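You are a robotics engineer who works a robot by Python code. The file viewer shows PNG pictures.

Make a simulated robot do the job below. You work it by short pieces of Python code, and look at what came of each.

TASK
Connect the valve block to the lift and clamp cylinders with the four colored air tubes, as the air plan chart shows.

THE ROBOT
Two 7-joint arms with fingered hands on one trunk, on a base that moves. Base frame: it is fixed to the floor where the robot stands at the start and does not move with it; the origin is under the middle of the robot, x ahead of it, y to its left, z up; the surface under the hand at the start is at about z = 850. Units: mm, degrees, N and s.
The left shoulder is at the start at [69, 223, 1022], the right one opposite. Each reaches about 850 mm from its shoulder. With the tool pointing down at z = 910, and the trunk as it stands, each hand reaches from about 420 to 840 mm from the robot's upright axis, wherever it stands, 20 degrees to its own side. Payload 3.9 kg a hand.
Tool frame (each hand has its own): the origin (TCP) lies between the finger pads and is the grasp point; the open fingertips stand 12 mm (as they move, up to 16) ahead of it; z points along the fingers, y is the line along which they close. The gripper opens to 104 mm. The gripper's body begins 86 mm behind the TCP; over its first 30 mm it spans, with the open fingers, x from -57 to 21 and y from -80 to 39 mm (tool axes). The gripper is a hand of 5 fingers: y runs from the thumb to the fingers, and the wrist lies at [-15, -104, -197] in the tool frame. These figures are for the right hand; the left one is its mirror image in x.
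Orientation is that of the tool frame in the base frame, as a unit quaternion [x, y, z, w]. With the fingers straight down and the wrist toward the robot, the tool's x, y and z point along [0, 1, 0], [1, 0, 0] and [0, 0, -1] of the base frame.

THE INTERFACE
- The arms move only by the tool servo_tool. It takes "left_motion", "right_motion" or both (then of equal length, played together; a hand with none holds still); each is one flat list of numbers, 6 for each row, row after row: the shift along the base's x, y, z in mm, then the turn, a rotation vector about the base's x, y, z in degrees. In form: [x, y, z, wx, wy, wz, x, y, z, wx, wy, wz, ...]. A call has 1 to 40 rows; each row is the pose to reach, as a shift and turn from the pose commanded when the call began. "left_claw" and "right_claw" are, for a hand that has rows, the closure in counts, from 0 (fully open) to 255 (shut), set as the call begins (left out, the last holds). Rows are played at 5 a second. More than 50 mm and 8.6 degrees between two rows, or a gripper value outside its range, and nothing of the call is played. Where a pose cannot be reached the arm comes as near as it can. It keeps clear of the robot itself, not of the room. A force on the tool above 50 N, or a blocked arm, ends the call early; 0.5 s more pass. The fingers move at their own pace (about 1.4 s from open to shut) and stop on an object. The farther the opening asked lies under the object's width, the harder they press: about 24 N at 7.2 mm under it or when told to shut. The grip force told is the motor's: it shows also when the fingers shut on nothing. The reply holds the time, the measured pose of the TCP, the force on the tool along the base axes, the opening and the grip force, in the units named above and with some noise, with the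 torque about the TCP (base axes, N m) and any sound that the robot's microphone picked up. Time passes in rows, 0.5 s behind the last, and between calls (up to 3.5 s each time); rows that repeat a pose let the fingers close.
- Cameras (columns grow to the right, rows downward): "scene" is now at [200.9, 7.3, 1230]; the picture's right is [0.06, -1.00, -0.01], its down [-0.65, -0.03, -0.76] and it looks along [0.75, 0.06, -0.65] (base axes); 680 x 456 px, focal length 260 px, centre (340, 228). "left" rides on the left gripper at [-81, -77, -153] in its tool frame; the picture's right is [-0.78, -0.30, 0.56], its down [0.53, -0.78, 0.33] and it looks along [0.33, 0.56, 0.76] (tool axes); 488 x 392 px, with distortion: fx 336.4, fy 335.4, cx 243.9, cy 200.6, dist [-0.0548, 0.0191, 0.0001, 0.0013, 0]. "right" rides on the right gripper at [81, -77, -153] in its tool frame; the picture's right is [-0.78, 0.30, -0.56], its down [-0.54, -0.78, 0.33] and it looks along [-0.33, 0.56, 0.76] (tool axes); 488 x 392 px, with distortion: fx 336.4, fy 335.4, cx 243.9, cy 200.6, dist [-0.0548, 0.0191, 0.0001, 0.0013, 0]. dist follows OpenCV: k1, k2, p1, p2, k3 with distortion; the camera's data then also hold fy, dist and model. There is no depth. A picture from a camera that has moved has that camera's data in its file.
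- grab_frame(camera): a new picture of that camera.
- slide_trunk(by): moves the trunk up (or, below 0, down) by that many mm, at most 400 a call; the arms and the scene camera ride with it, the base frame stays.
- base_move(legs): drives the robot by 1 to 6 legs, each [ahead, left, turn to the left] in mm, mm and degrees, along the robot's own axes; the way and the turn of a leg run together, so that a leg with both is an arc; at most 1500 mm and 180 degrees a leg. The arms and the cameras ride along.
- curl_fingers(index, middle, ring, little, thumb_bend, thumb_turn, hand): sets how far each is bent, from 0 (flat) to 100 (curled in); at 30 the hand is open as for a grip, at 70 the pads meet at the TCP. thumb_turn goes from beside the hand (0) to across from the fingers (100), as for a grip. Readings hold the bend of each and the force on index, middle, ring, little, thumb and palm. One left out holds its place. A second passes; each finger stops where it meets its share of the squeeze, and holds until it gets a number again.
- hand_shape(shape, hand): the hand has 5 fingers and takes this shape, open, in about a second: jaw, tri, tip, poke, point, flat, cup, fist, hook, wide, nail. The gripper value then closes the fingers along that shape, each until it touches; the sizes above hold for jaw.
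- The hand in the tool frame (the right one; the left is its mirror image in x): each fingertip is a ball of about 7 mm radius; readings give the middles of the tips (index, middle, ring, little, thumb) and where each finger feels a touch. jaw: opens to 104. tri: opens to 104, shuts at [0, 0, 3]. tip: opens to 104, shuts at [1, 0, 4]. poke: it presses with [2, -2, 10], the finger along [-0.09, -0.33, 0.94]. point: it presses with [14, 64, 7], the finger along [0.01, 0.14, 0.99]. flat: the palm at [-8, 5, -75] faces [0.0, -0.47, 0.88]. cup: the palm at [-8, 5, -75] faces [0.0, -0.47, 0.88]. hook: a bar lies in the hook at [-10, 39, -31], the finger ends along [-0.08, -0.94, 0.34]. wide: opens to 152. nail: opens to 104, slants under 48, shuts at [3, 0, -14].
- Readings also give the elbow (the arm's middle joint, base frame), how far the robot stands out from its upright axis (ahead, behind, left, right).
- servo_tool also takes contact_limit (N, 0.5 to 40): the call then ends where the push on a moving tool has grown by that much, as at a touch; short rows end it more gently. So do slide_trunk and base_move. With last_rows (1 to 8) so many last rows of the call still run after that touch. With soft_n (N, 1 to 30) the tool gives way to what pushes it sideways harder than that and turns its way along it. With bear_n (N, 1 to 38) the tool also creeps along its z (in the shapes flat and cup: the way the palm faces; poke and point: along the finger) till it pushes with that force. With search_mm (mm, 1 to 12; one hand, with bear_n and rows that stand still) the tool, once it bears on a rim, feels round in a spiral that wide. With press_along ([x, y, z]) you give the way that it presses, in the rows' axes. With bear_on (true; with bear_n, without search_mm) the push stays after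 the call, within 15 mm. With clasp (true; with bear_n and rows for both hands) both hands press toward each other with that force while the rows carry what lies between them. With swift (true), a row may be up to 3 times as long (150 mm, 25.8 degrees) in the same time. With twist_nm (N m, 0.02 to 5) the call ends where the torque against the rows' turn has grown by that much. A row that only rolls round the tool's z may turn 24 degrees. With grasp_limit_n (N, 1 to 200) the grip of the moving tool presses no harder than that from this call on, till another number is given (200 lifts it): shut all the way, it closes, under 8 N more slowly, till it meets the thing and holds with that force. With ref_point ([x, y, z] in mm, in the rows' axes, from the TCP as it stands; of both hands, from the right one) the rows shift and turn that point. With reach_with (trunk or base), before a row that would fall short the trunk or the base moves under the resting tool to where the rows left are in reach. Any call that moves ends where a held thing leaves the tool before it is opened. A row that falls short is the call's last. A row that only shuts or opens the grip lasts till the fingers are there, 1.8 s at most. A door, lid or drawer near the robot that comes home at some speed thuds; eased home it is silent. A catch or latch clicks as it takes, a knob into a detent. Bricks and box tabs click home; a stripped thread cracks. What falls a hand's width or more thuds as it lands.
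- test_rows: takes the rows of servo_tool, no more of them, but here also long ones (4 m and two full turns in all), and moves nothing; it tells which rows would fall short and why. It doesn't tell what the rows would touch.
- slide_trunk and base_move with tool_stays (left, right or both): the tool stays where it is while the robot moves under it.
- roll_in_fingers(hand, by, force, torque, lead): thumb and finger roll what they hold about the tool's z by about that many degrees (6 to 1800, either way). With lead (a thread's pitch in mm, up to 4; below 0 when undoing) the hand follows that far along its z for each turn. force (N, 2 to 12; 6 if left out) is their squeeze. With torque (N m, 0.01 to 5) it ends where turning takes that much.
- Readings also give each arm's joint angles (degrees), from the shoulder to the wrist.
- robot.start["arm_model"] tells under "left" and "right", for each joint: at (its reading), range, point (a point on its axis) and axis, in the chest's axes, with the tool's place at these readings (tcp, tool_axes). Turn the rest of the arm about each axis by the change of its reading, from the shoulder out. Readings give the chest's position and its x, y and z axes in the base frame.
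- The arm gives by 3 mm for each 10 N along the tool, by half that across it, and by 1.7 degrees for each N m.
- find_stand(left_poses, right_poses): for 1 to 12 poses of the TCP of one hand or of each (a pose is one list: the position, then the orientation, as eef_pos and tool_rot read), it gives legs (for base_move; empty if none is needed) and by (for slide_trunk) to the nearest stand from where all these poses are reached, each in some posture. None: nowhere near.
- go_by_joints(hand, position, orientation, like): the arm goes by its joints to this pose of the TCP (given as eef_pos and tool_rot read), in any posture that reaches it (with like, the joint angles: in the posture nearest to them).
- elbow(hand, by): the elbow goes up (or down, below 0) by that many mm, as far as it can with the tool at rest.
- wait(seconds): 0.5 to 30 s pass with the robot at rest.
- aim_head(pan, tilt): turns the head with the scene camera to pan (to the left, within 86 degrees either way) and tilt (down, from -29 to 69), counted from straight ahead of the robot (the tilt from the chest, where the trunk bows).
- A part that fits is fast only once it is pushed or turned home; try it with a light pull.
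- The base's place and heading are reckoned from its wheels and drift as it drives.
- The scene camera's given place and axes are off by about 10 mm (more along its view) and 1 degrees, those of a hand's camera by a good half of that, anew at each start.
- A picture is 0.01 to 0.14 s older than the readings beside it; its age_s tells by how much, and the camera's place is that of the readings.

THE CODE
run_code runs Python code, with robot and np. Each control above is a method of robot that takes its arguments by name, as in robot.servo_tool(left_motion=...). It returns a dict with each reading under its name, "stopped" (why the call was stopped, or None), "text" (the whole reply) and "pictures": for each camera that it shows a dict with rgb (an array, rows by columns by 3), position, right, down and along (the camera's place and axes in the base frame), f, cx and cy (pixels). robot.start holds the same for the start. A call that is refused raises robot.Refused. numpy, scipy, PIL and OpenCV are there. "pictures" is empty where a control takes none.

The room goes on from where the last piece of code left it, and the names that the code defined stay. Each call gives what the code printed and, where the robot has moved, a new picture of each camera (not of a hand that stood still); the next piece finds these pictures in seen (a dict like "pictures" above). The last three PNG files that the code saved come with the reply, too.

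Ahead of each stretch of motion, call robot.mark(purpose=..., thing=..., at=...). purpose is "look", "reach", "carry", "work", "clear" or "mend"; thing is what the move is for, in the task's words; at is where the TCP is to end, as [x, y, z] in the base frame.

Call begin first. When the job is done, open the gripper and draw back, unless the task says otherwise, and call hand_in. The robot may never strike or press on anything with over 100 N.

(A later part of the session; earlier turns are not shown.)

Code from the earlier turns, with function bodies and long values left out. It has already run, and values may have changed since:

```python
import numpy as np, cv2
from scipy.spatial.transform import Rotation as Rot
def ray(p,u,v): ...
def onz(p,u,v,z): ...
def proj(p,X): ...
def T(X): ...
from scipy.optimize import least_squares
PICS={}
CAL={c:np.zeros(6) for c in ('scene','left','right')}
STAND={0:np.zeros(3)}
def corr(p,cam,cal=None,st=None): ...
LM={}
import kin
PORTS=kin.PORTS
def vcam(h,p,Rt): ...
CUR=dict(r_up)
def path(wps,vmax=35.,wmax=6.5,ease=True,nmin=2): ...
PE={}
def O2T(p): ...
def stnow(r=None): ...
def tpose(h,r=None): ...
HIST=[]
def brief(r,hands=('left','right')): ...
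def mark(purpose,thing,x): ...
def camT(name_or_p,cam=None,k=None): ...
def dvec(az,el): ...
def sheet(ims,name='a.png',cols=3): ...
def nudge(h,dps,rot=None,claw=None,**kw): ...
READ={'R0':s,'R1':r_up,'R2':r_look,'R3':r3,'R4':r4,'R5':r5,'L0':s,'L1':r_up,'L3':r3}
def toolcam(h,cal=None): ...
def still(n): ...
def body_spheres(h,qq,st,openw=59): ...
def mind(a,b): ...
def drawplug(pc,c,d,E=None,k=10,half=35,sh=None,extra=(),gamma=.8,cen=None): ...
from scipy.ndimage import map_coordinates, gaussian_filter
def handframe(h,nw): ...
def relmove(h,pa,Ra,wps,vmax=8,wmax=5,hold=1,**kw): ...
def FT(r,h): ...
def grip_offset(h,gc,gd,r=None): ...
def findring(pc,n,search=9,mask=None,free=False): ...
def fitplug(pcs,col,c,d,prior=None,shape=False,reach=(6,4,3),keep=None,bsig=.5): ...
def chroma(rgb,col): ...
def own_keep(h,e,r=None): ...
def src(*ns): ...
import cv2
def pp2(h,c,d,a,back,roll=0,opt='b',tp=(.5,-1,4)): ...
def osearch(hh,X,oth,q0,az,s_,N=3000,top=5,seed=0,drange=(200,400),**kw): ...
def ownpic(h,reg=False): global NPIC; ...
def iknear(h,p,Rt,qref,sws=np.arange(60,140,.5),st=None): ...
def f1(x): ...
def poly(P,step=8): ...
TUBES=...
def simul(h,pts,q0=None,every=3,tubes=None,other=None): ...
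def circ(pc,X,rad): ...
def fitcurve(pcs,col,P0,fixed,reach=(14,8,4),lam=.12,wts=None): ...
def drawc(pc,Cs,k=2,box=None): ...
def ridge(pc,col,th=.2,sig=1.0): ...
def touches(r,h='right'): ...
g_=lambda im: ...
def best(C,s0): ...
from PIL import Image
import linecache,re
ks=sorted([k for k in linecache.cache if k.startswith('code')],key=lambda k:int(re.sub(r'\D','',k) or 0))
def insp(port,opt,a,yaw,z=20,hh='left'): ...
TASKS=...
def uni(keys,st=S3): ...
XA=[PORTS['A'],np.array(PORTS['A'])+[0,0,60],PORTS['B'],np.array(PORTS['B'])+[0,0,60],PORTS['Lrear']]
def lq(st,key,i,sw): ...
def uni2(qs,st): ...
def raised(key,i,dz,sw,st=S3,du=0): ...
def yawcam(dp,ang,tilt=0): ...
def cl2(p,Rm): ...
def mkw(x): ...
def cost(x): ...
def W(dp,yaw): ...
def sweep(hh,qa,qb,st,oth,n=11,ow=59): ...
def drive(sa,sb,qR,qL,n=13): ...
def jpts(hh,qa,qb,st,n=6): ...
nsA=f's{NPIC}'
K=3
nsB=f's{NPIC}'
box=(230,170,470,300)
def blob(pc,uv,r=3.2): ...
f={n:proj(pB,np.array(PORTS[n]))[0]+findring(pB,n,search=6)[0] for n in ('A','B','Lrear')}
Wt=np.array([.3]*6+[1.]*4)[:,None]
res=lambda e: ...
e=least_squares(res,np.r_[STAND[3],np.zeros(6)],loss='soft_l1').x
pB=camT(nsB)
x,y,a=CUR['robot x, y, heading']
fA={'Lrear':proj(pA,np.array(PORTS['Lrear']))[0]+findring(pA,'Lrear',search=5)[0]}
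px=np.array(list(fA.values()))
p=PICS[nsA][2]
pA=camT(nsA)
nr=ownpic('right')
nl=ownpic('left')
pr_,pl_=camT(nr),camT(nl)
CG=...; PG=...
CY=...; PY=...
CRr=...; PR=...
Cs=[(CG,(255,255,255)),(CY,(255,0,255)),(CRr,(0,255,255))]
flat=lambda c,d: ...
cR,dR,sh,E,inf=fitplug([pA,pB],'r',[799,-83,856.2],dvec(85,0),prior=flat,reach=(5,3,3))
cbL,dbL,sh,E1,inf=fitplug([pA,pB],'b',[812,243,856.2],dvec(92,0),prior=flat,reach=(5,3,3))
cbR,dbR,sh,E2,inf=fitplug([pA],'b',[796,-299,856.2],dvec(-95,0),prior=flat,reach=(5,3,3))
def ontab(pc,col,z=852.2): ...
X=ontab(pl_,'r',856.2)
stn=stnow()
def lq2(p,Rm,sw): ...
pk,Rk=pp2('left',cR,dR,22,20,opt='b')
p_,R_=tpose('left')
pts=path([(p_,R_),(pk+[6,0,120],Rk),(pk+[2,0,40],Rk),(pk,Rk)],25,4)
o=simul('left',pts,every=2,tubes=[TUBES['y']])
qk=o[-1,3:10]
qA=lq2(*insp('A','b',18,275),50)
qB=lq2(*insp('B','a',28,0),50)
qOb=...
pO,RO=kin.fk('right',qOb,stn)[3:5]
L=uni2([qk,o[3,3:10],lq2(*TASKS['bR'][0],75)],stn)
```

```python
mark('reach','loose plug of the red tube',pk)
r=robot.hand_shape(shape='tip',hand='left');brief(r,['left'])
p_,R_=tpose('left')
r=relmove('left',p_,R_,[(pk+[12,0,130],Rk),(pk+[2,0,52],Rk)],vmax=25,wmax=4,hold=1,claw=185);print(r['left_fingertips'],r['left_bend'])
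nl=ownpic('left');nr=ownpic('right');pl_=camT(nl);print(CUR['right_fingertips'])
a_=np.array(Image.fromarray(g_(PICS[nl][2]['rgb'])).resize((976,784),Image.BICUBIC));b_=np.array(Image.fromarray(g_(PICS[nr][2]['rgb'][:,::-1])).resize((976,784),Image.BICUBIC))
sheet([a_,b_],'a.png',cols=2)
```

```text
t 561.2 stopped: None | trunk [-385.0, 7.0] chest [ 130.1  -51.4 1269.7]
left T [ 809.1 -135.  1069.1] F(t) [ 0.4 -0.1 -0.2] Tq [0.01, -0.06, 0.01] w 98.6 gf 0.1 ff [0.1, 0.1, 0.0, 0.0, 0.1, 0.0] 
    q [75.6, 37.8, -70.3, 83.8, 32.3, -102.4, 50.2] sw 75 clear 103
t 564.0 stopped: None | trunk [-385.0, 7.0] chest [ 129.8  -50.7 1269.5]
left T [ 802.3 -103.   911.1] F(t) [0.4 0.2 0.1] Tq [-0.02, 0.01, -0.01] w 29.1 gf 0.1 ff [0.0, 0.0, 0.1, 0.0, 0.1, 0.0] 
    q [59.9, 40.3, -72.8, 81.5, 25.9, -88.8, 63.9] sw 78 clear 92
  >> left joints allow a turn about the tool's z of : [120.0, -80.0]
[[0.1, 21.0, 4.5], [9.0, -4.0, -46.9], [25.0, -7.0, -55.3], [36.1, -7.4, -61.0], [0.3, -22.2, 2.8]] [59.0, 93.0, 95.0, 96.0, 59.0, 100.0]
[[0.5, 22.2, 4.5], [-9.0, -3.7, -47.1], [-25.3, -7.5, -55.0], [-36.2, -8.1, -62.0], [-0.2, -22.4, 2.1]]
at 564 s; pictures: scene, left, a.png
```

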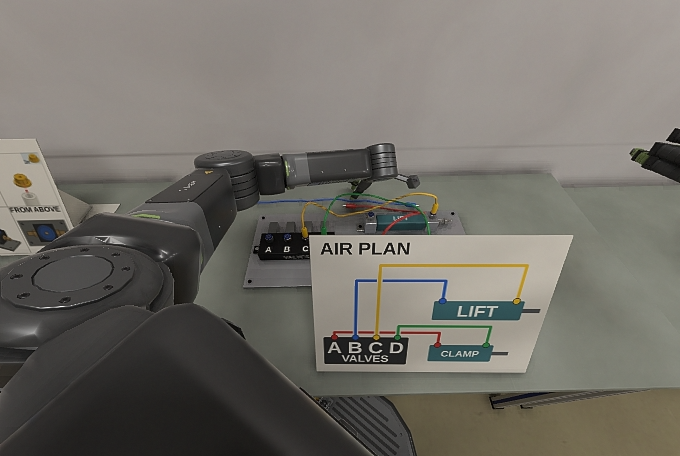

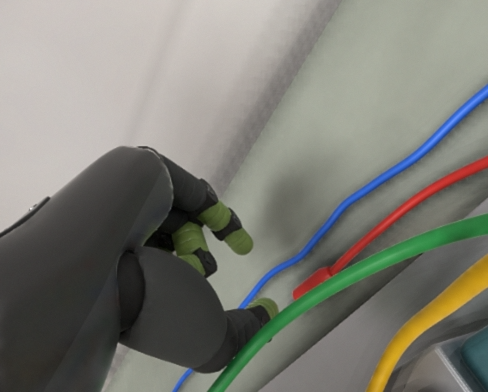

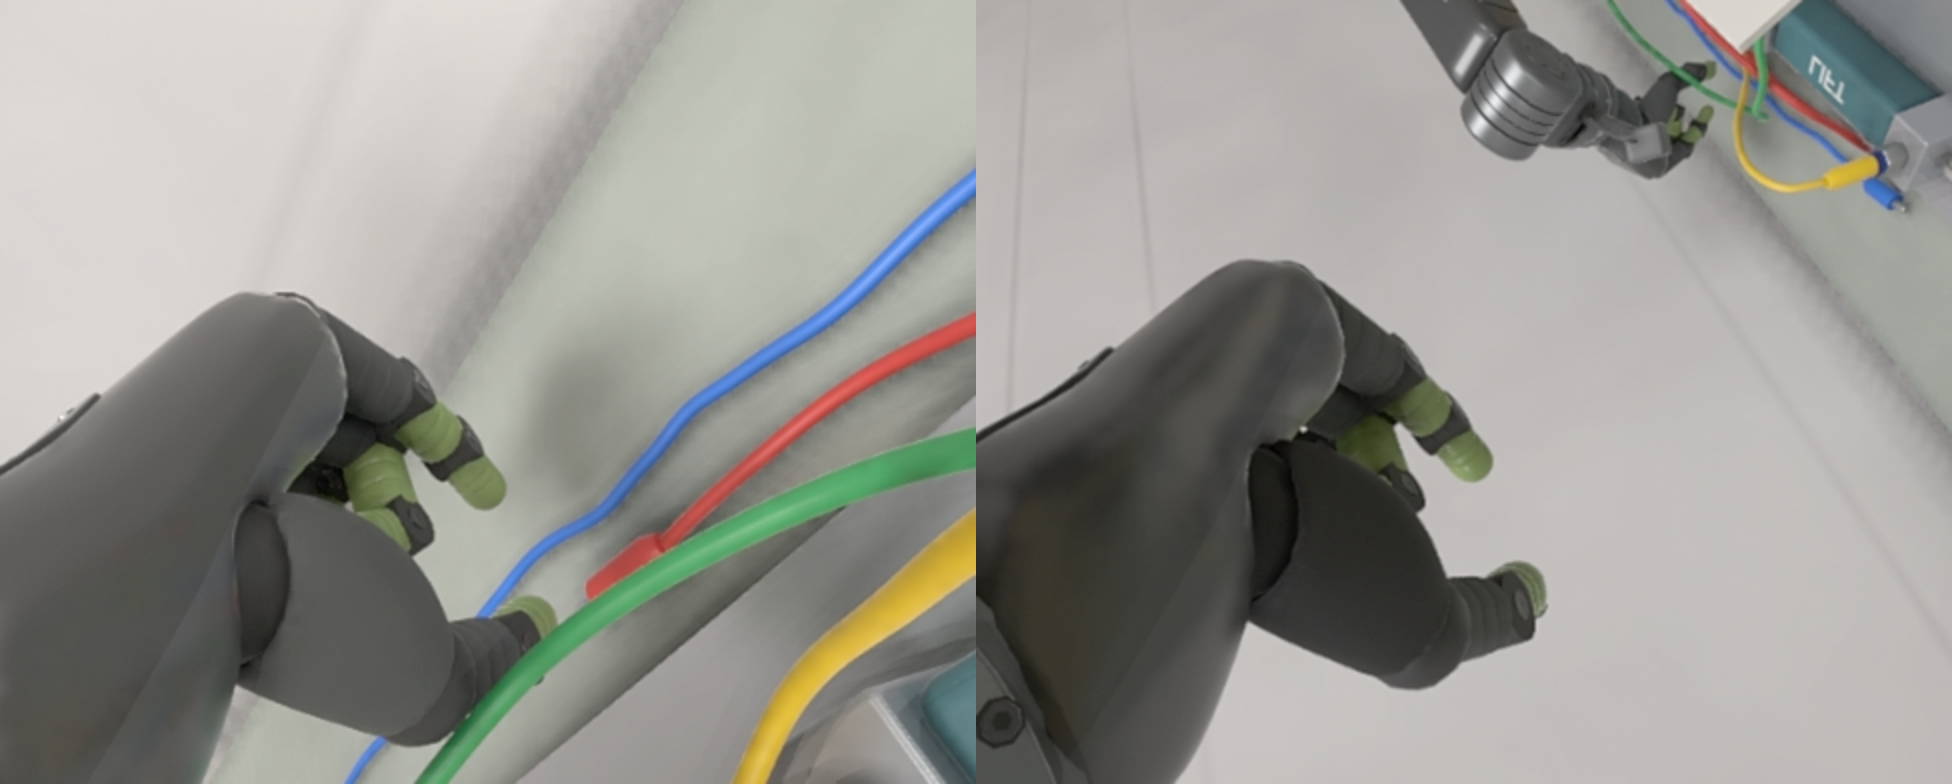

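```python
def tipov(hh,nm,k=9,cal=None):
    tc=toolcam(hh,cal);f=np.array(READ[nm][hh+'_fingertips']);rgb=g_(PICS[nm][2]['rgb']);m=proj(tc,np.array([0,0,3.]))[0];x0,y0=m[0]-55,m[1]-60
    M=np.array([[1/k,0,x0],[0,1/k,y0]]);im=cv2.warpAffine(rgb,M,(110*k,120*k),flags=cv2.INTER_LANCZOS4|cv2.WARP_INVERSE_MAP)
    for X in ([0,22,4.2],[0,-22.3,2.5],[0,0,3.]):
        px=(proj(tc,circ(tc,np.array(X,float),7))-[x0,y0])*k;cv2.polylines(im,[np.round(px*16).astype(np.int32)],True,(255,0,0),1,cv2.LINE_AA,4)
    return im if hh=='left' else np.ascontiguousarray(im[:,::-1])
sheet([tipov('left',nl),tipov('right',nr)],'a.png',cols=2)
```

```text
at 564 s; pictures: a.png
```

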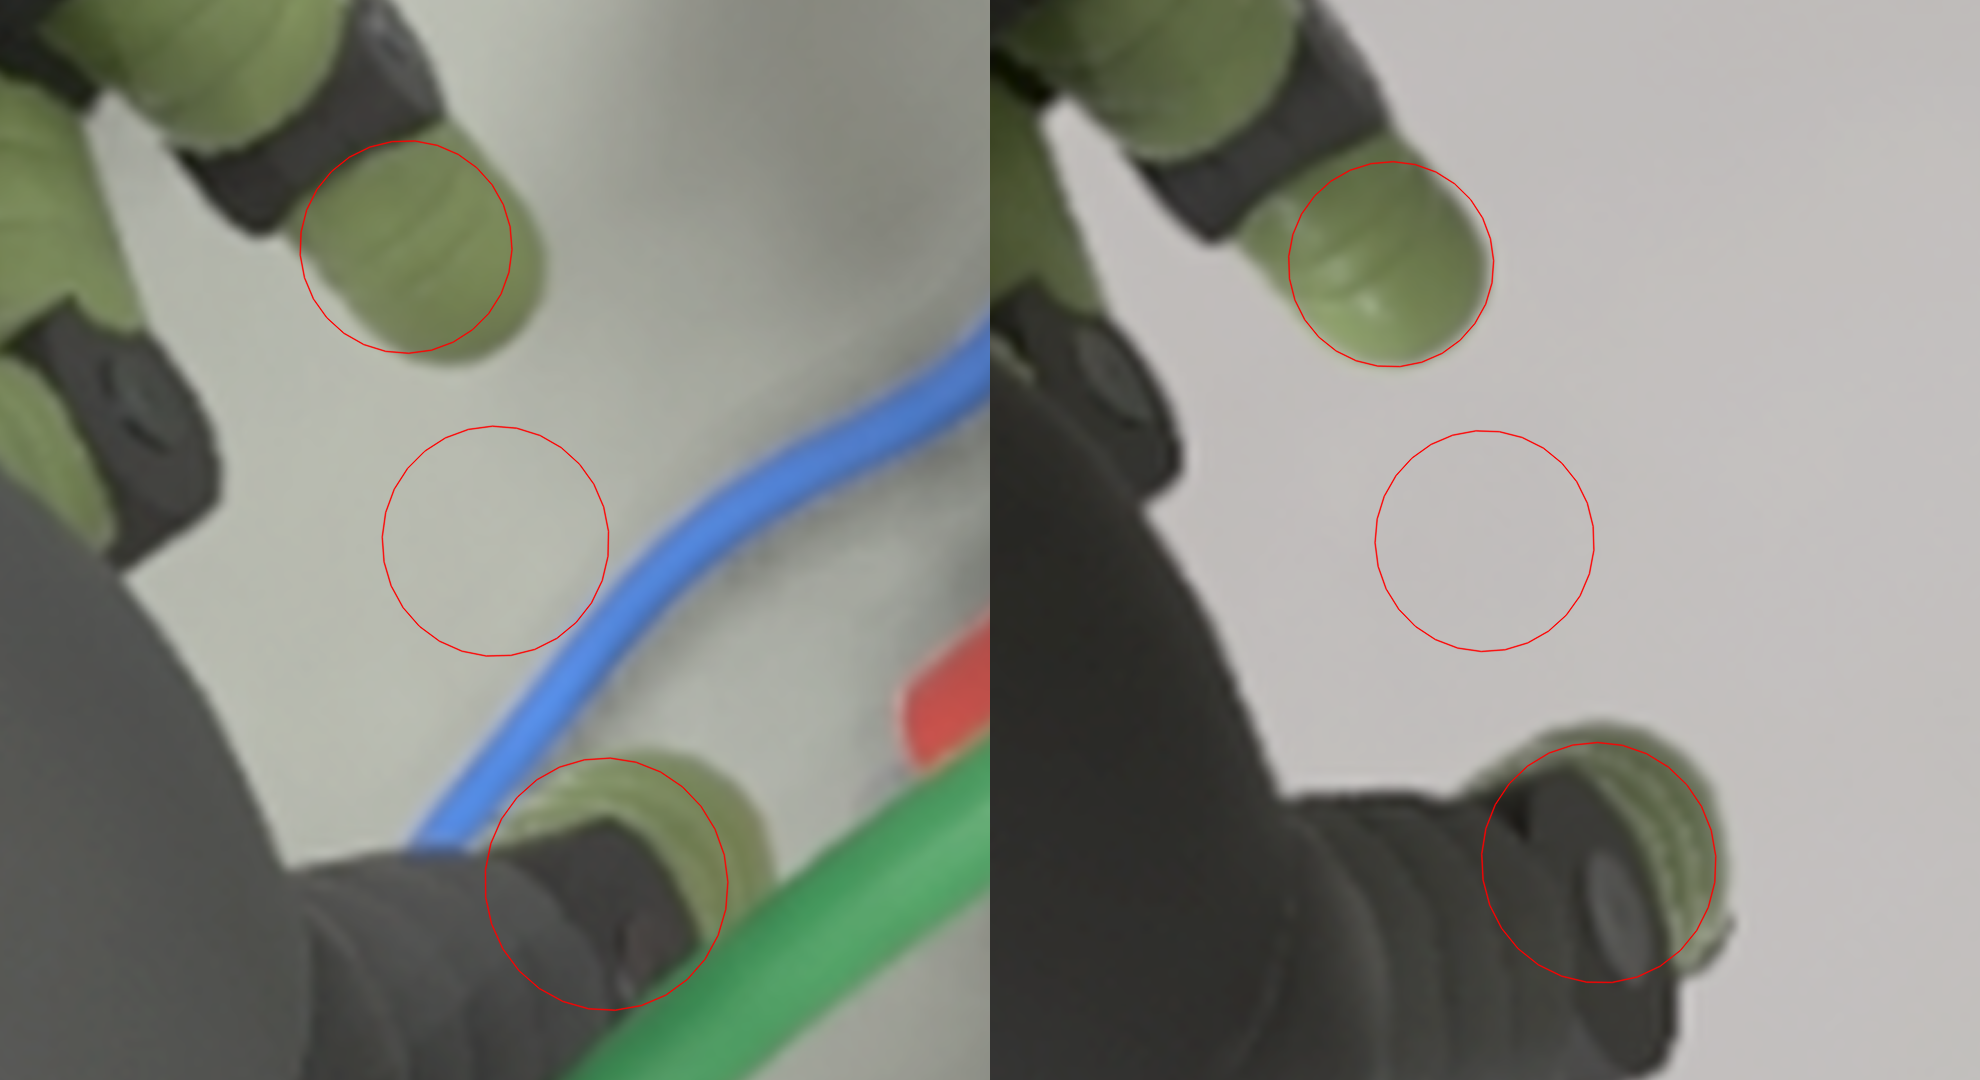

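```python
from scipy.ndimage import gaussian_filter
tcR=toolcam('right');imR=PICS[nr][2]['rgb'].astype(float);imL=PICS[nl][2]['rgb'].astype(float)
gR=gaussian_filter(imR[...,2],.6)
from skimage import measure as _m
```

```text
Traceback (most recent call last):
  File "code459", line 4, in <module>
    from skimage import measure as _m
ModuleNotFoundError: No module named 'skimage'
at 564 s; pictures: none, as the robot has not moved
```

```python
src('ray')
up=4;gRu=cv2.resize(gR,None,fx=up,fy=up,interpolation=cv2.INTER_CUBIC);mask=(gRu<118).astype(np.uint8)
cs=max(cv2.findContours(mask,cv2.RETR_LIST,cv2.CHAIN_APPROX_NONE)[0],key=len)[:,0,:].astype(float);cs=(cs+.5)/up-.5
from scipy.ndimage import gaussian_filter1d
cs=gaussian_filter1d(cs,4,axis=0,mode='wrap');tg=np.roll(cs,-3,0)-np.roll(cs,3,0);tg/=np.linalg.norm(tg,axis=1)[:,None];nn=np.c_[-tg[:,1],tg[:,0]]
m=(cs[:,0]<484)&(cs[:,1]<388);cs,nn=cs[m][::6],nn[m][::6]
def edge_sub(img,P,N,rc):
    ts=np.arange(-rc,rc+.01,.1);X=P[:,None]+ts[None,:,None]*N[:,None];V=np.stack([map_coordinates(gaussian_filter(img[...,k],.5),[X[...,1],X[...,0]],order=3,mode='nearest') for k in range(3)],-1)
    G=np.linalg.norm(np.gradient(V,axis=1),axis=-1);j=G.argmax(1);return P+ts[j][:,None]*N,G.max(1)
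cs,_=edge_sub(imR,cs,nn,1.5)
AX=np.array([[0,22,4.2],[1,31,-14],[2,38,-35],[4,32,-62],[6,20,-88],[8,0,-105],[5,-25,-122],[0,-50,-140],[0,-22.3,2.5],[0,-31,-16],[0,-40,-40],[2,-48,-65],[4,-52,-95],[-9,-3,-47],[-10,3,-33],[-11,20,-30]],float)
AXd=np.concatenate([np.linspace(AX[i],AX[i+1],8) for i in (0,1,2,3,4,5,6,8,9,10,11,13,14)])
X3=[]
for u,v in cs:
    o_,d_=ray(tcR,u,v);d_=d_/np.linalg.norm(d_);t=(AXd-o_)@d_;dd=np.linalg.norm(AXd-o_-t[:,None]*d_,axis=1);X3.append(o_+t[dd.argmin()]*d_)
X3=np.array(X3)*[-1,1,1];NL=nn*[-1,1];cal=CAL['left'].copy();cal[0]-=2.2;cal[1]-=.8
for rc in (7,4,2.5,2):
    P=proj(toolcam('left',cal),X3);Q,G=edge_sub(imL,P,NL,rc);ok=G>1.2
    sol=least_squares(lambda c:np.r_[(((proj(toolcam('left',c),X3)-Q)*NL).sum(1))[ok],(c-CAL['left'])/[3,3,3,.3,.3,.3]*1.5],cal,loss='soft_l1',f_scale=.3);cal=sol.x
    print(cal.round(2).tolist(),ok.sum(),np.median(abs(sol.fun[:-6])).round(2))
print(CAL['left'],'tip shift',proj(toolcam('left',cal),np.array([0,0,3.]))-proj(toolcam('left'),np.array([0,0,3.])))
im=cv2.resize(g_(PICS[nl][2]['rgb']),None,fx=5,fy=5,interpolation=cv2.INTER_CUBIC)
for p in proj(toolcam('left',cal),X3): cv2.circle(im,tuple(np.round((p+.5)*5-.5).astype(int)),2,(255,0,0),-1)
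Image.fromarray(im[650:,:1500]).save('a.png')
```

```text
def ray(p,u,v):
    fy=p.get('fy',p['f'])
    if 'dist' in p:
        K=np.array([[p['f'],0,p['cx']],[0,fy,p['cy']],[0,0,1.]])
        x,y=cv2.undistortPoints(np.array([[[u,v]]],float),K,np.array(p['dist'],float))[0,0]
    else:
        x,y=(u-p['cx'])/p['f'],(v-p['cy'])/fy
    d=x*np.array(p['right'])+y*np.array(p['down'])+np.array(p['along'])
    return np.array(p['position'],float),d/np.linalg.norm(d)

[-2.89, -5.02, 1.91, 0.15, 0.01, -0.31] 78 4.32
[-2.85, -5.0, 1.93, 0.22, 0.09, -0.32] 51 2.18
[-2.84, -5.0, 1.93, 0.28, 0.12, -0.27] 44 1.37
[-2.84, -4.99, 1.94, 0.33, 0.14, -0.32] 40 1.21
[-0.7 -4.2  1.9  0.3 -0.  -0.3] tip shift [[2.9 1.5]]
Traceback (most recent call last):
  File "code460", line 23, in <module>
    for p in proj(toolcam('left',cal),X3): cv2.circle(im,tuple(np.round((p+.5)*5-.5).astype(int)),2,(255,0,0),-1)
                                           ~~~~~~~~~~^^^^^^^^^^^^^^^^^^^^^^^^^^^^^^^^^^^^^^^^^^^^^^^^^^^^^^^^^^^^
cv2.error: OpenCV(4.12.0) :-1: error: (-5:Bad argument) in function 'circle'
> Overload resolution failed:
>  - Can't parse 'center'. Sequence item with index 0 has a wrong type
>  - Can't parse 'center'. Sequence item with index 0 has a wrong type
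at 564 s; pictures: none, as the robot has not moved
```

```python
print(len(cs),cs.min(0),cs.max(0));print(imR[300,400],imR[50,100],imR[240,240],imR[290,210])
Image.fromarray(mask*255).resize((976,784)).save('a.png')
```

```text
840 [-1.4 -0.9] [275.3 229.5]
[34. 35. 32.] [81. 88. 78.] [115. 126.  91.] [63. 72. 46.]
at 564 s; pictures: a.png
```

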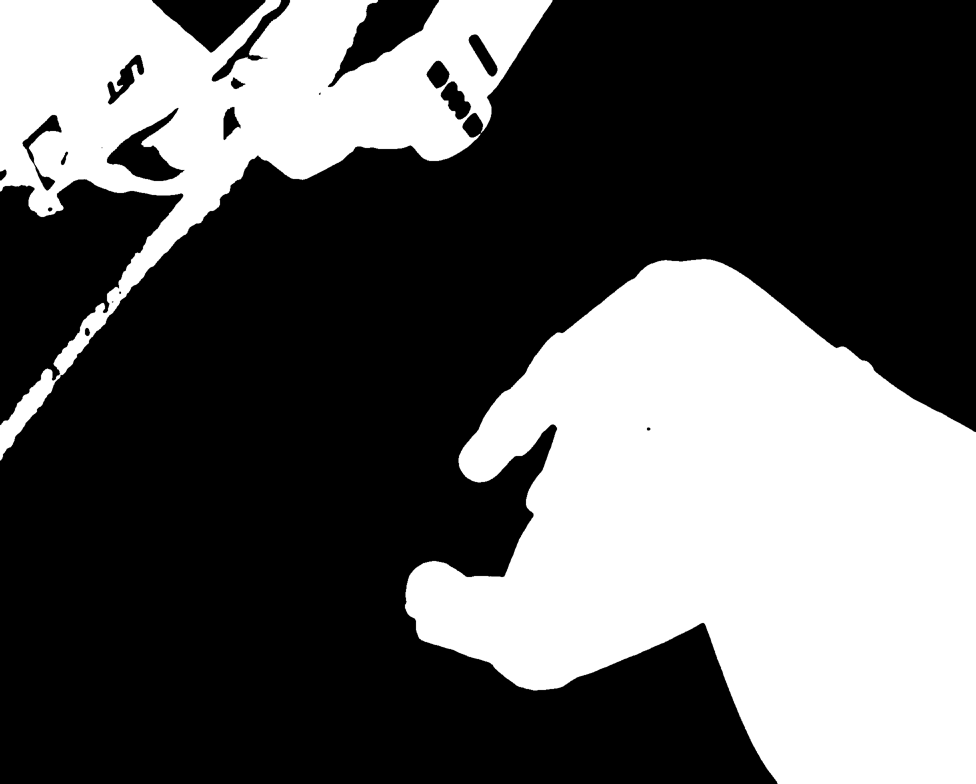

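```python
cs=max([c for c in cv2.findContours(mask,cv2.RETR_LIST,cv2.CHAIN_APPROX_NONE)[0] if c[:,0,1].min()>300],key=len)[:,0,:].astype(float);cs=(cs+.5)/up-.5
cs=gaussian_filter1d(cs,4,axis=0,mode='wrap');tg=np.roll(cs,-3,0)-np.roll(cs,3,0);tg/=np.linalg.norm(tg,axis=1)[:,None];nn=np.c_[-tg[:,1],tg[:,0]]
m=(cs[:,0]<484)&(cs[:,1]<388);cs,nn=cs[m][::6],nn[m][::6];cs,_=edge_sub(imR,cs,nn,1.5)
X3=[]
for u,v in cs:
    o_,d_=ray(tcR,u,v);t=(AXd-o_)@d_;dd=np.linalg.norm(AXd-o_-t[:,None]*d_,axis=1);X3.append(o_+t[dd.argmin()]*d_)
X3=np.array(X3)*[-1,1,1];NL=nn*[-1,1];cal=CAL['left'].copy();cal[0]-=2.2;cal[1]-=.8
for rc in (8,6,4,2.5,2):
    P=proj(toolcam('left',cal),X3);Q,G=edge_sub(imL,P,NL,rc);ok=(G>1.2)&(Q[:,1]<389)&(Q[:,0]>2)
    sol=least_squares(lambda c:np.r_[(((proj(toolcam('left',c),X3)-Q)*NL).sum(1))[ok],(c-CAL['left'])/[3,3,3,.3,.3,.3]*1.5],cal,loss='soft_l1',f_scale=.3);cal=sol.x
    print(cal.round(2).tolist(),ok.sum(),np.median(abs(sol.fun[:-6])).round(2))
print(CAL['left'],'tip shift',proj(toolcam('left',cal),np.array([0,0,3.]))-proj(toolcam('left'),np.array([0,0,3.])))
im=cv2.resize(g_(PICS[nl][2]['rgb']),None,fx=5,fy=5,interpolation=cv2.INTER_CUBIC)
for p in proj(toolcam('left',cal),X3): cv2.circle(im,[int(a) for a in np.round((p+.5)*5-.5)],2,(255,0,0),-1)
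Image.fromarray(im[650:,:1500]).save('a.png')
```

```text
[-3.69, -4.31, 0.49, 0.74, -0.02, -0.22] 429 0.57
[-3.79, -4.47, 0.35, 0.66, 0.02, -0.32] 429 0.5
[-3.72, -4.65, 0.27, 0.57, 0.02, -0.31] 415 0.42
[-3.69, -4.69, 0.25, 0.54, 0.02, -0.3] 400 0.4
[-3.69, -4.67, 0.25, 0.55, 0.02, -0.29] 397 0.4
[-0.7 -4.2  1.9  0.3 -0.  -0.3] tip shift [[5.1 1.7]]
at 564 s; pictures: a.png
```

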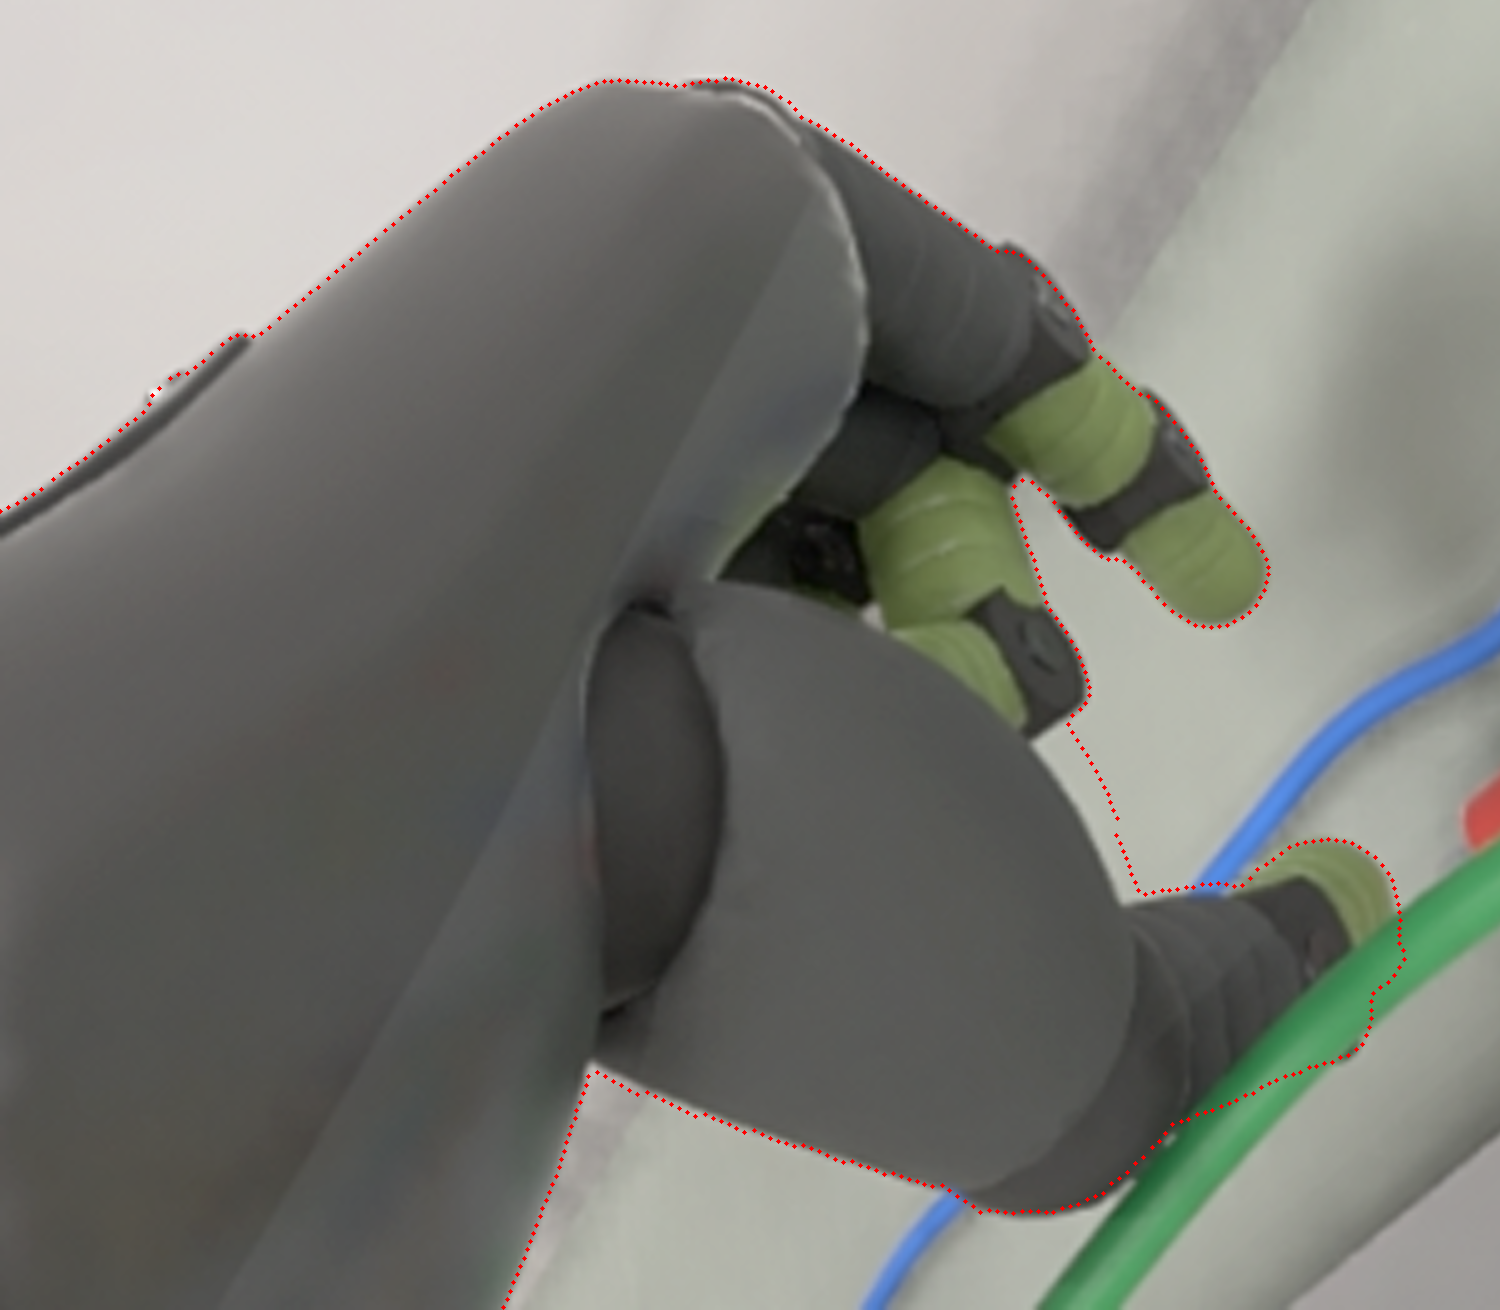

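```python
CALL_OLD=CAL['left'].copy();CALL_NEW=cal.copy();h='left'
def greenmask(pc,e,r=4):
    ch=chroma(pc['rgb'],'g');ch=cv2.dilate((ch>25).astype(np.uint8),np.ones((2*r+1,2*r+1),np.uint8));return ch[np.clip(np.round(e[:,1]).astype(int),0,391),np.clip(np.round(e[:,0]).astype(int),0,487)]==0
for nm,c_ in (('old',CALL_OLD),('new',CALL_NEW)):
    CAL['left']=c_.copy();pw=camT(nl)
    c2,d2,sh,E,inf=fitplug([pw],'r',cR,dR,prior=lambda c,d:flat(c,d)+[(d[0]-dR[0])/.1],reach=(9,6,4,3),keep=lambda i,e:greenmask(pw,e,2));print(nm,c2,np.degrees(np.arctan2(d2[1],d2[0])).round(1),inf)
    X=ontab(pw,'b');print([(v_,round(float(np.median(X[abs(X[:,1]-v_)<3,0])),1)) for v_ in range(-120,-70,5) if (abs(X[:,1]-v_)<3).any()])
    print('edge',[onz(pw,u/2,v/2,858.2).round(1).tolist() for u,v in ((545,762),(650,675),(750,592))])
sheet([drawplug(pw,c2,d2,E[0],k=12,half=35)],'a.png')
print(cR)
```

```text
old [797.1 -81.5 855.9] 85.2 [(29, -0.19, 0.04)]
[(-120, 822.0), (-115, 822.0), (-110, 821.8), (-105, 821.5), (-100, 821.2), (-95, 821.6), (-90, 822.7), (-85, 824.0), (-80, 825.4), (-75, 826.8)]
edge [[765.0, -25.0, 858.2], [766.4, -86.7, 858.2], [767.2, -131.4, 858.2]]
new [799.9 -79.  856. ] 85.2 [(29, -0.17, 0.06)]
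[(-120, 825.0), (-115, 825.2), (-110, 824.9), (-105, 824.6), (-100, 824.3), (-95, 824.4), (-90, 825.1), (-85, 826.5), (-80, 827.9), (-75, 829.4)]
edge [[767.3, -21.3, 858.2], [768.5, -84.1, 858.2], [769.1, -129.7, 858.2]]
[800.6 -82.6 855.9]
at 564 s; pictures: a.png
```

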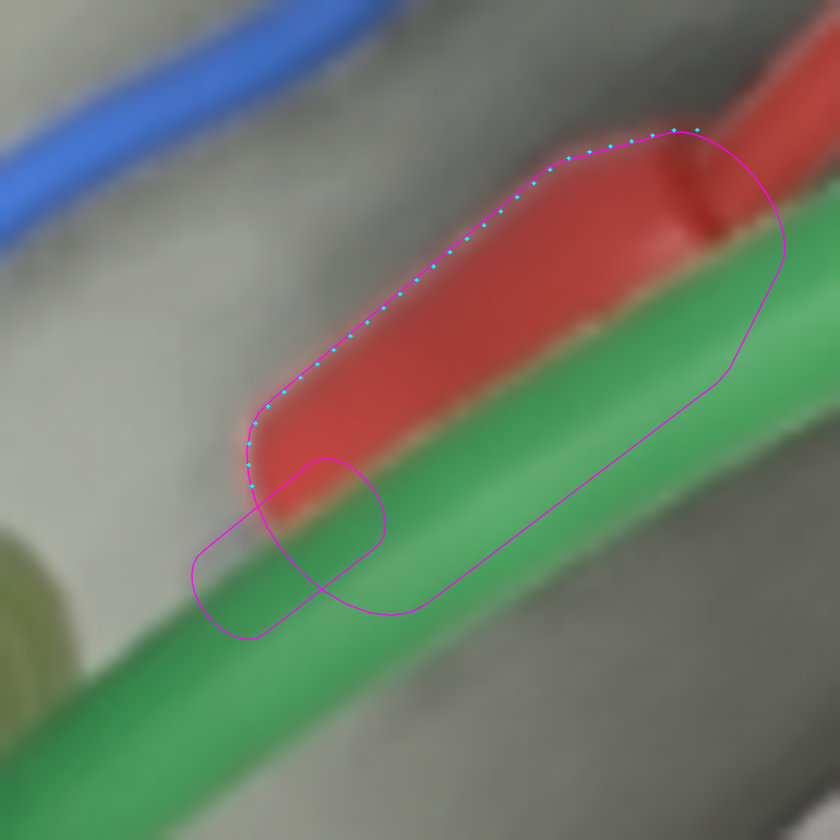

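```python
CAL['left']=CALL_NEW.copy()
for i in list(range(140,147))+list(range(165,175)):
    r_=HIST[i];print(i,r_['time_s'],O2T(r_['right_eef_pos'])[2].round(1),'Fz',r_['right_ft_force'][2],r_.get('right_mean force'),'w',r_['right_gripper_width'],r_['right_finger forces'][0],r_['right_finger forces'][4],r_['right_fingertips'][0],r_['right_fingertips'][4],touches(r_),str(r_['stopped'])[:25])
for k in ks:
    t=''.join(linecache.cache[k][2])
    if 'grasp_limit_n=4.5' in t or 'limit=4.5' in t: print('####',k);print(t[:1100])
```

```text
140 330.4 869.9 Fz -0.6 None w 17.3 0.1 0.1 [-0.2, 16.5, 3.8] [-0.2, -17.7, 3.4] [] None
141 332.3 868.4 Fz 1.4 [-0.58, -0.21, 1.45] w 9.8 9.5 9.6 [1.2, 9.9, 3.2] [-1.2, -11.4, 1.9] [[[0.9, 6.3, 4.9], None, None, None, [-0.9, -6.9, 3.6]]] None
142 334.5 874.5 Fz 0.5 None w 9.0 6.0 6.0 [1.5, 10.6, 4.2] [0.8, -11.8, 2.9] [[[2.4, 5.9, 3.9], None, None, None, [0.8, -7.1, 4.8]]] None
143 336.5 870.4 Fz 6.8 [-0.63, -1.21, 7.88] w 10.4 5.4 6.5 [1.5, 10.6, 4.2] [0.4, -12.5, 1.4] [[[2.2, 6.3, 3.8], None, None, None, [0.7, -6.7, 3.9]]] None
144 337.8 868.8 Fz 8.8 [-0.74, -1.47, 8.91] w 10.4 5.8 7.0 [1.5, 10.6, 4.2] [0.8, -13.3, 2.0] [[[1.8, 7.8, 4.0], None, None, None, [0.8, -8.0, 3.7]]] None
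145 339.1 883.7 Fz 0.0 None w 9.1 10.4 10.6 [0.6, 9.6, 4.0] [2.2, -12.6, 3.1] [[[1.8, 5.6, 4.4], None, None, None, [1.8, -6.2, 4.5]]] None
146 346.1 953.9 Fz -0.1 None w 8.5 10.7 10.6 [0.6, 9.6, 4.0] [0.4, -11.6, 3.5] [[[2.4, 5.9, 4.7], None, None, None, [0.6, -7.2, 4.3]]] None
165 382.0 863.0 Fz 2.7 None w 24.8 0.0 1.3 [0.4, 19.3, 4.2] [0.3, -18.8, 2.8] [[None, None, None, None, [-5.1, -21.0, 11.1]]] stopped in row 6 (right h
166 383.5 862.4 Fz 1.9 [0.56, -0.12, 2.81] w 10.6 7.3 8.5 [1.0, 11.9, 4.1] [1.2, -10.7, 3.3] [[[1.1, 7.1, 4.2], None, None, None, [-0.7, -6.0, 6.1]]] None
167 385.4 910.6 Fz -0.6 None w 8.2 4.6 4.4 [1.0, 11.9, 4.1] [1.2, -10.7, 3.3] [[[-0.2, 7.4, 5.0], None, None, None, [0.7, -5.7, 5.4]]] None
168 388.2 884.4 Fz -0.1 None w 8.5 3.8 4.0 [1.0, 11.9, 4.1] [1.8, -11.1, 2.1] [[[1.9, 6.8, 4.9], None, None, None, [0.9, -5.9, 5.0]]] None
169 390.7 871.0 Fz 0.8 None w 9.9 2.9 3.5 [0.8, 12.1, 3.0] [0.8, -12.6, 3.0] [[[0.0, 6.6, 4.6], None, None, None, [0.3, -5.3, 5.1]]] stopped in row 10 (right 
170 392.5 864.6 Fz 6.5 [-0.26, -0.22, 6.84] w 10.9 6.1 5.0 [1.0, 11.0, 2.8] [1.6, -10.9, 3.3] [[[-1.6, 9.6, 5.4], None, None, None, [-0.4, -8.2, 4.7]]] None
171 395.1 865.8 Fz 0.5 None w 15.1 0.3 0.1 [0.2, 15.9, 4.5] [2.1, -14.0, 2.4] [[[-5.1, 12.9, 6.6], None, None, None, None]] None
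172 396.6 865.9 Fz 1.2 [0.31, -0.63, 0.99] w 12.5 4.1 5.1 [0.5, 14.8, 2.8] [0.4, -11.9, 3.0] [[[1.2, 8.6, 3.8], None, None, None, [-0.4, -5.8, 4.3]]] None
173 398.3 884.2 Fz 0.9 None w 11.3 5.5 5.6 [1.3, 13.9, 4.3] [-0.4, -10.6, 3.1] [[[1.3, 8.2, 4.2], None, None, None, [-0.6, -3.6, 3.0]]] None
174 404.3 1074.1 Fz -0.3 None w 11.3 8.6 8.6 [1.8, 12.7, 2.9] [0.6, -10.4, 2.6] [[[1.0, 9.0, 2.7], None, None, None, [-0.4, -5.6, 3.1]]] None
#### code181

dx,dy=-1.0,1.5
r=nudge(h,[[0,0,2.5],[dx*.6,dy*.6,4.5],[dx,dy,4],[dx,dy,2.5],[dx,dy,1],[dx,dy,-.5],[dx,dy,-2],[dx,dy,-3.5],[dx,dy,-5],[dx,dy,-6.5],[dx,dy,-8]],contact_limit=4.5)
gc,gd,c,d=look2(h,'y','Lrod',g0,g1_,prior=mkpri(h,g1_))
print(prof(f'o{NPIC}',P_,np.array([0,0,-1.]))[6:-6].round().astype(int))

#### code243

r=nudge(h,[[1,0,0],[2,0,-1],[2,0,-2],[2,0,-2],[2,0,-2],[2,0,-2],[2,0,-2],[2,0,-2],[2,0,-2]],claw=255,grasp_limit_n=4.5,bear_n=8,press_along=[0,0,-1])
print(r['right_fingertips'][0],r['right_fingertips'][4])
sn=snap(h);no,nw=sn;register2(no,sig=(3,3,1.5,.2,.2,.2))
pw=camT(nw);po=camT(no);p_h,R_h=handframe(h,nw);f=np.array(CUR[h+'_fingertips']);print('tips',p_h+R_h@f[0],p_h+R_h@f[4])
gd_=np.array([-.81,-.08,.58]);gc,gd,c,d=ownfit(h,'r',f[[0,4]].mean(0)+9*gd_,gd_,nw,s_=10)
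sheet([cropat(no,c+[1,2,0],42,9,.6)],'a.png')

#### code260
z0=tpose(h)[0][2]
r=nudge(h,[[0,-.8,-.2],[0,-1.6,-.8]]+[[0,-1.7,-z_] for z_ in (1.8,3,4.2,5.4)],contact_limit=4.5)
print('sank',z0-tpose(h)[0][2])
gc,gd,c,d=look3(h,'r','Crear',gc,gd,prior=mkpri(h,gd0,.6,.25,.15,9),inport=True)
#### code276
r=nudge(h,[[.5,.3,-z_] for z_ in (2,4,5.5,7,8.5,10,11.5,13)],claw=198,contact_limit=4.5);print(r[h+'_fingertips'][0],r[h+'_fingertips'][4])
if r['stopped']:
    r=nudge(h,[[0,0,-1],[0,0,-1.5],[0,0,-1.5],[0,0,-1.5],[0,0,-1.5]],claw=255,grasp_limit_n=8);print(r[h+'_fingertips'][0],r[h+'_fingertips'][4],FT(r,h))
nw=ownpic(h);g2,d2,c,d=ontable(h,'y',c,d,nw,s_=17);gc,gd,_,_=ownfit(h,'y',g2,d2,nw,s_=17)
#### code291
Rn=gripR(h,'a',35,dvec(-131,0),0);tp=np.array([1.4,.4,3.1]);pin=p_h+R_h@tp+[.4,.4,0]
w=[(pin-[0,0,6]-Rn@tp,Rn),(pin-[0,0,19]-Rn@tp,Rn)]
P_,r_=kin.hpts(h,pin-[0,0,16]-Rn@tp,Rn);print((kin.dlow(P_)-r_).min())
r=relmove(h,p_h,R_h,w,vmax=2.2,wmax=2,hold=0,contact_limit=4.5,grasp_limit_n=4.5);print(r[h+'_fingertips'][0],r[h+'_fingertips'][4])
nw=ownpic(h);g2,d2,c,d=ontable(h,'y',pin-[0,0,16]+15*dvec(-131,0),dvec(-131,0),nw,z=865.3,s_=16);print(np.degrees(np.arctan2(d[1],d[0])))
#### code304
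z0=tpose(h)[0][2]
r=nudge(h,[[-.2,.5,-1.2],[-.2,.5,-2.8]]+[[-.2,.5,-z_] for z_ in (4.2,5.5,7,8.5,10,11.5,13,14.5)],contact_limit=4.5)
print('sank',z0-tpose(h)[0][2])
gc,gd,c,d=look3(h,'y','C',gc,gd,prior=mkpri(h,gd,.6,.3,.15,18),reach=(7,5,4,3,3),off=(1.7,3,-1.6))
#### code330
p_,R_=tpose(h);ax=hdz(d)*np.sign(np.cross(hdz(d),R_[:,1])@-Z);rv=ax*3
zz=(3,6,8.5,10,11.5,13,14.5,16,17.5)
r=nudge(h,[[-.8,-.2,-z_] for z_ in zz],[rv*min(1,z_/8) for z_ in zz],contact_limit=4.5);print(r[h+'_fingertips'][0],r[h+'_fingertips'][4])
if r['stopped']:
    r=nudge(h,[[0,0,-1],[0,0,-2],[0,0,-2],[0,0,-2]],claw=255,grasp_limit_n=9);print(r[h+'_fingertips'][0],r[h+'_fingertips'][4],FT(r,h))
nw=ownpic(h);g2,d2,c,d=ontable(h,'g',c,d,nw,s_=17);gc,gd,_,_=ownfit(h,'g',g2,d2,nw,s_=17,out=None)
at 564 s; pictures: none, as the robot has not moved
```

```python
cR,dR=c2.copy(),d2.copy()
pk,Rk=pp2('left',cR,dR,22,20,opt='b',tp=(.3,0.4,3.7));pk=pk+[-.5,-.6,1.5]
p_,R_=tpose('left');print(pk,p_)
r=relmove('left',p_,R_,[(pk+[0,0,14],Rk)],vmax=12,wmax=3,hold=1,claw=208);print(r['left_fingertips'][0],r['left_fingertips'][4])
nl=ownpic('left');pw=camT(nl);p_h,R_h=handframe('left',nl);f=np.array(r['left_fingertips'])
c2,d2,sh,E,inf=fitplug([pw],'r',cR,dR,prior=lambda c,d:flat(c,d)+[(d[0]-dR[0])/.1],reach=(9,6,4,3),keep=lambda i,e:greenmask(pw,e,1));print(c2,np.degrees(np.arctan2(d2[1],d2[0])).round(1),inf)
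print('tips',p_h+R_h@f[0],p_h+R_h@f[4],'plug',c2-20*d2)
X=ontab(pw,'b');print([(v_,round(float(np.median(X[abs(X[:,1]-v_)<3,0])),1)) for v_ in range(-130,-70,5) if (abs(X[:,1]-v_)<3).any()])
sheet([drawplug(pw,c2,d2,E[0],k=10,half=45,extra=[(circ(pw,p_h+R_h@f[j],7),(255,255,0)) for j in (0,4)])],'a.png')
```

```text
[ 797.2 -100.6  861. ] [ 802.3 -103.   911.1]
t 565.8 stopped: None | trunk [-385.0, 7.0] chest [ 129.8  -50.7 1269.5]
left T [797.9 -99.6 875.4] F(t) [-0.6 -0.2  0. ] Tq [0.03, 0.03, -0.04] w 18.6 gf 0.1 ff [0.0, 0.0, 0.0, 0.0, 0.0, 0.1] 
    q [56.6, 38.6, -73.0, 78.1, 23.9, -86.1, 66.8] sw 78 clear 84
  >> left joints allow a turn about the tool's z of : [110.0, -70.0]
[0.4, 15.4, 4.3] [-0.2, -18.6, 2.6]
[798.8 -80.3 856. ] 84.7 [(48, -0.14, 0.09)]
tips [814.  -99.9 870.7] [780.  -98.4 872.2] plug [ 796.9 -100.2  856.3]
[(-130, 824.3), (-125, 823.8), (-120, 823.9), (-115, 823.9), (-110, 823.6), (-105, 823.5), (-100, 823.4), (-95, 823.4), (-90, 822.2)]
at 566 s; pictures: scene, left, a.png
```

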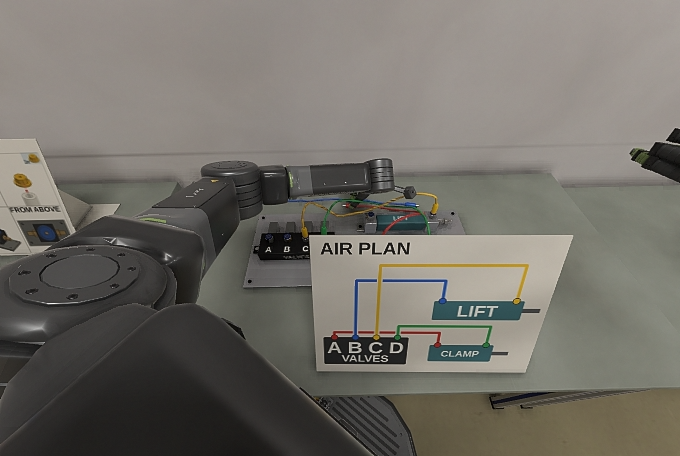

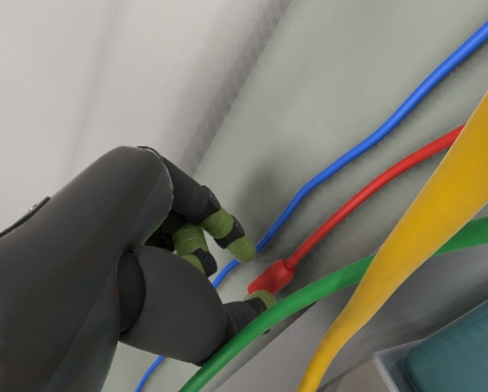

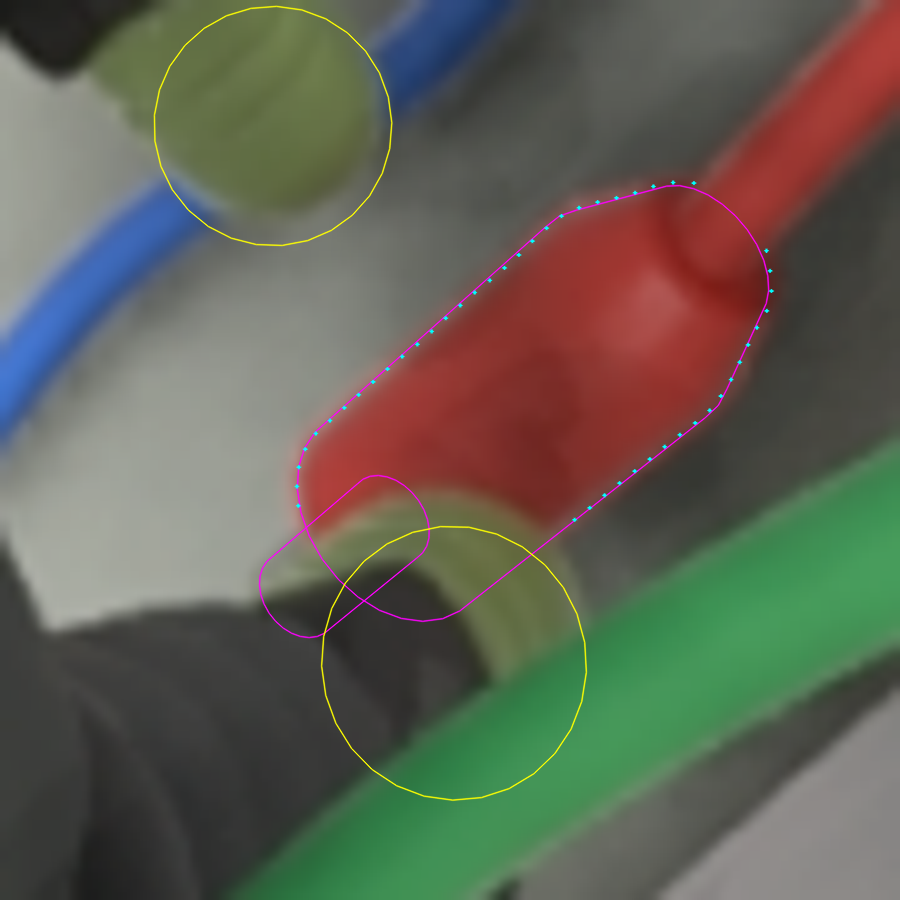

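```python
dxy=np.array([-1.9,-.8,0])
r=nudge('left',[dxy*.7+[0,0,-2],dxy+[0,0,-4.5]]+[dxy+[0,0,-z] for z in (7,9.5,11.5,13,14.5,16,17.5,19)],contact_limit=2.5);print(r['left_fingertips'][0],r['left_fingertips'][4],touches(r,'left'))
zT=tpose('left')[0][2]
if r['stopped'] and zT<864:
    r=nudge('left',still(6),claw=255,bear_n=2.5,press_along=[0,0,-1],grasp_limit_n=4.5);print(r['left_fingertips'][0],r['left_fingertips'][4],touches(r,'left'),FT(r,'left'))
def ownlook(col,c,d,pr,half=45,out='a.png',reach=(8,5,4,3)):
    nl=ownpic(h);pw=camT(nl);p_h,R_h=handframe(h,nl);f=np.array(CUR[h+'_fingertips'])
    c2,d2,sh,E,inf=fitplug([pw],col,c,d,prior=lambda cc,dd:pr(cc,dd,p_h,R_h),reach=reach,keep=lambda i,e:greenmask(pw,e,1)&own_keep(h,e))
    gc,gd=(c2-p_h)@R_h,d2@R_h;print('front',c2,'az %.1f el %.1f'%(np.degrees(np.arctan2(d2[1],d2[0])),np.degrees(np.arcsin(d2[2]))),inf,'in hand',gc,gd.round(3).tolist(),'a %.1f'%np.degrees(np.arctan2(gd[2],abs(gd[0]))));grip_offset(h,gc,gd)
    print('tips',p_h+R_h@f[0],p_h+R_h@f[4]);sheet([drawplug(pw,c2,d2,E[0],k=10,half=half,extra=[(circ(pw,p_h+R_h@f[j],7),(255,255,0)) for j in (0,4)])],out);return c2,d2,gc,gd
c2,d2,gc,gd=ownlook('r',c2,d2,lambda c,d,p,Rm:flat(c,d))
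```

```text
t 568.0 stopped: stopped in row 8 (left hand): the force on the tool changed by as much as was asked; the commanded pose now lies on the row's line, as far along as the tool got | trunk [-383.0, 8.0] chest [ 129.7  -50.7 1269.5]
left T [ 795.2 -102.2  863.2] F(t) [ 0.2 -0.4  0.5] Tq [0.01, -0.02, 0.02] w 19.4 gf 0.0 ff [0.8, 0.1, 0.0, 0.1, 0.1, 0.0] 
    q [55.5, 37.9, -73.2, 76.9, 22.9, -85.0, 67.5] sw 78 clear 81
  >> left_touch : [[-2.1, 18.1, 11.9], None, None, None, None]
  >> left joints allow a turn about the tool's z of : [110.0, -70.0]
  >> stopped in row 8 (left hand) : the force on the tool changed by as much as was asked; the commanded pose now lies on the row's line, as far along as the tool got
[0.4, 15.4, 4.3] [-0.2, -18.6, 2.6] [[[-2.1, 18.1, 11.9], None, None, None, None]]
t 570.1 stopped: None | trunk [-383.0, 8.0] chest [ 129.4  -50.8 1269.5]
left T [ 796.  -101.7  864.1] F(t) [ 0.4 -0.3  3. ] Tq [0.02, 0.01, 0.0] w 4.1 gf 4.6 ff [6.5, 0.1, 0.0, 0.0, 6.1, 0.0] 
    q [55.6, 37.7, -73.2, 76.7, 23.0, -85.0, 67.4] sw 78 clear 80
  >> left_mean force : [0.04, 0.12, 2.73]
  >> left_touch : [[-0.7, 4.6, 5.3], None, None, None, [-1.7, -8.0, 5.1]]
  >> right_mean force : [-0.22, 0.12, 0.15]
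  >> left joints allow a turn about the tool's z of : [110.0, -70.0]
[-1.1, 10.1, 5.6] [-0.2, -13.5, 4.0] [[[-0.7, 4.6, 5.3], None, None, None, [-1.7, -8.0, 5.1]]] [0.1 0.1 2.7]
front [797.4 -79.3 856. ] az 84.5 el -1.0 [(22, -0.05, 0.09)] in hand [18.7 -0.1 15.9] [0.921, 0.018, 0.389] a 22.9
outward of index 1.7, of thumb 3.6; pinch 22.2 behind the front
tips [ 805.9 -102.3  858.1] [ 782.4 -100.2  860. ]
at 570 s; pictures: scene, left, a.png
```

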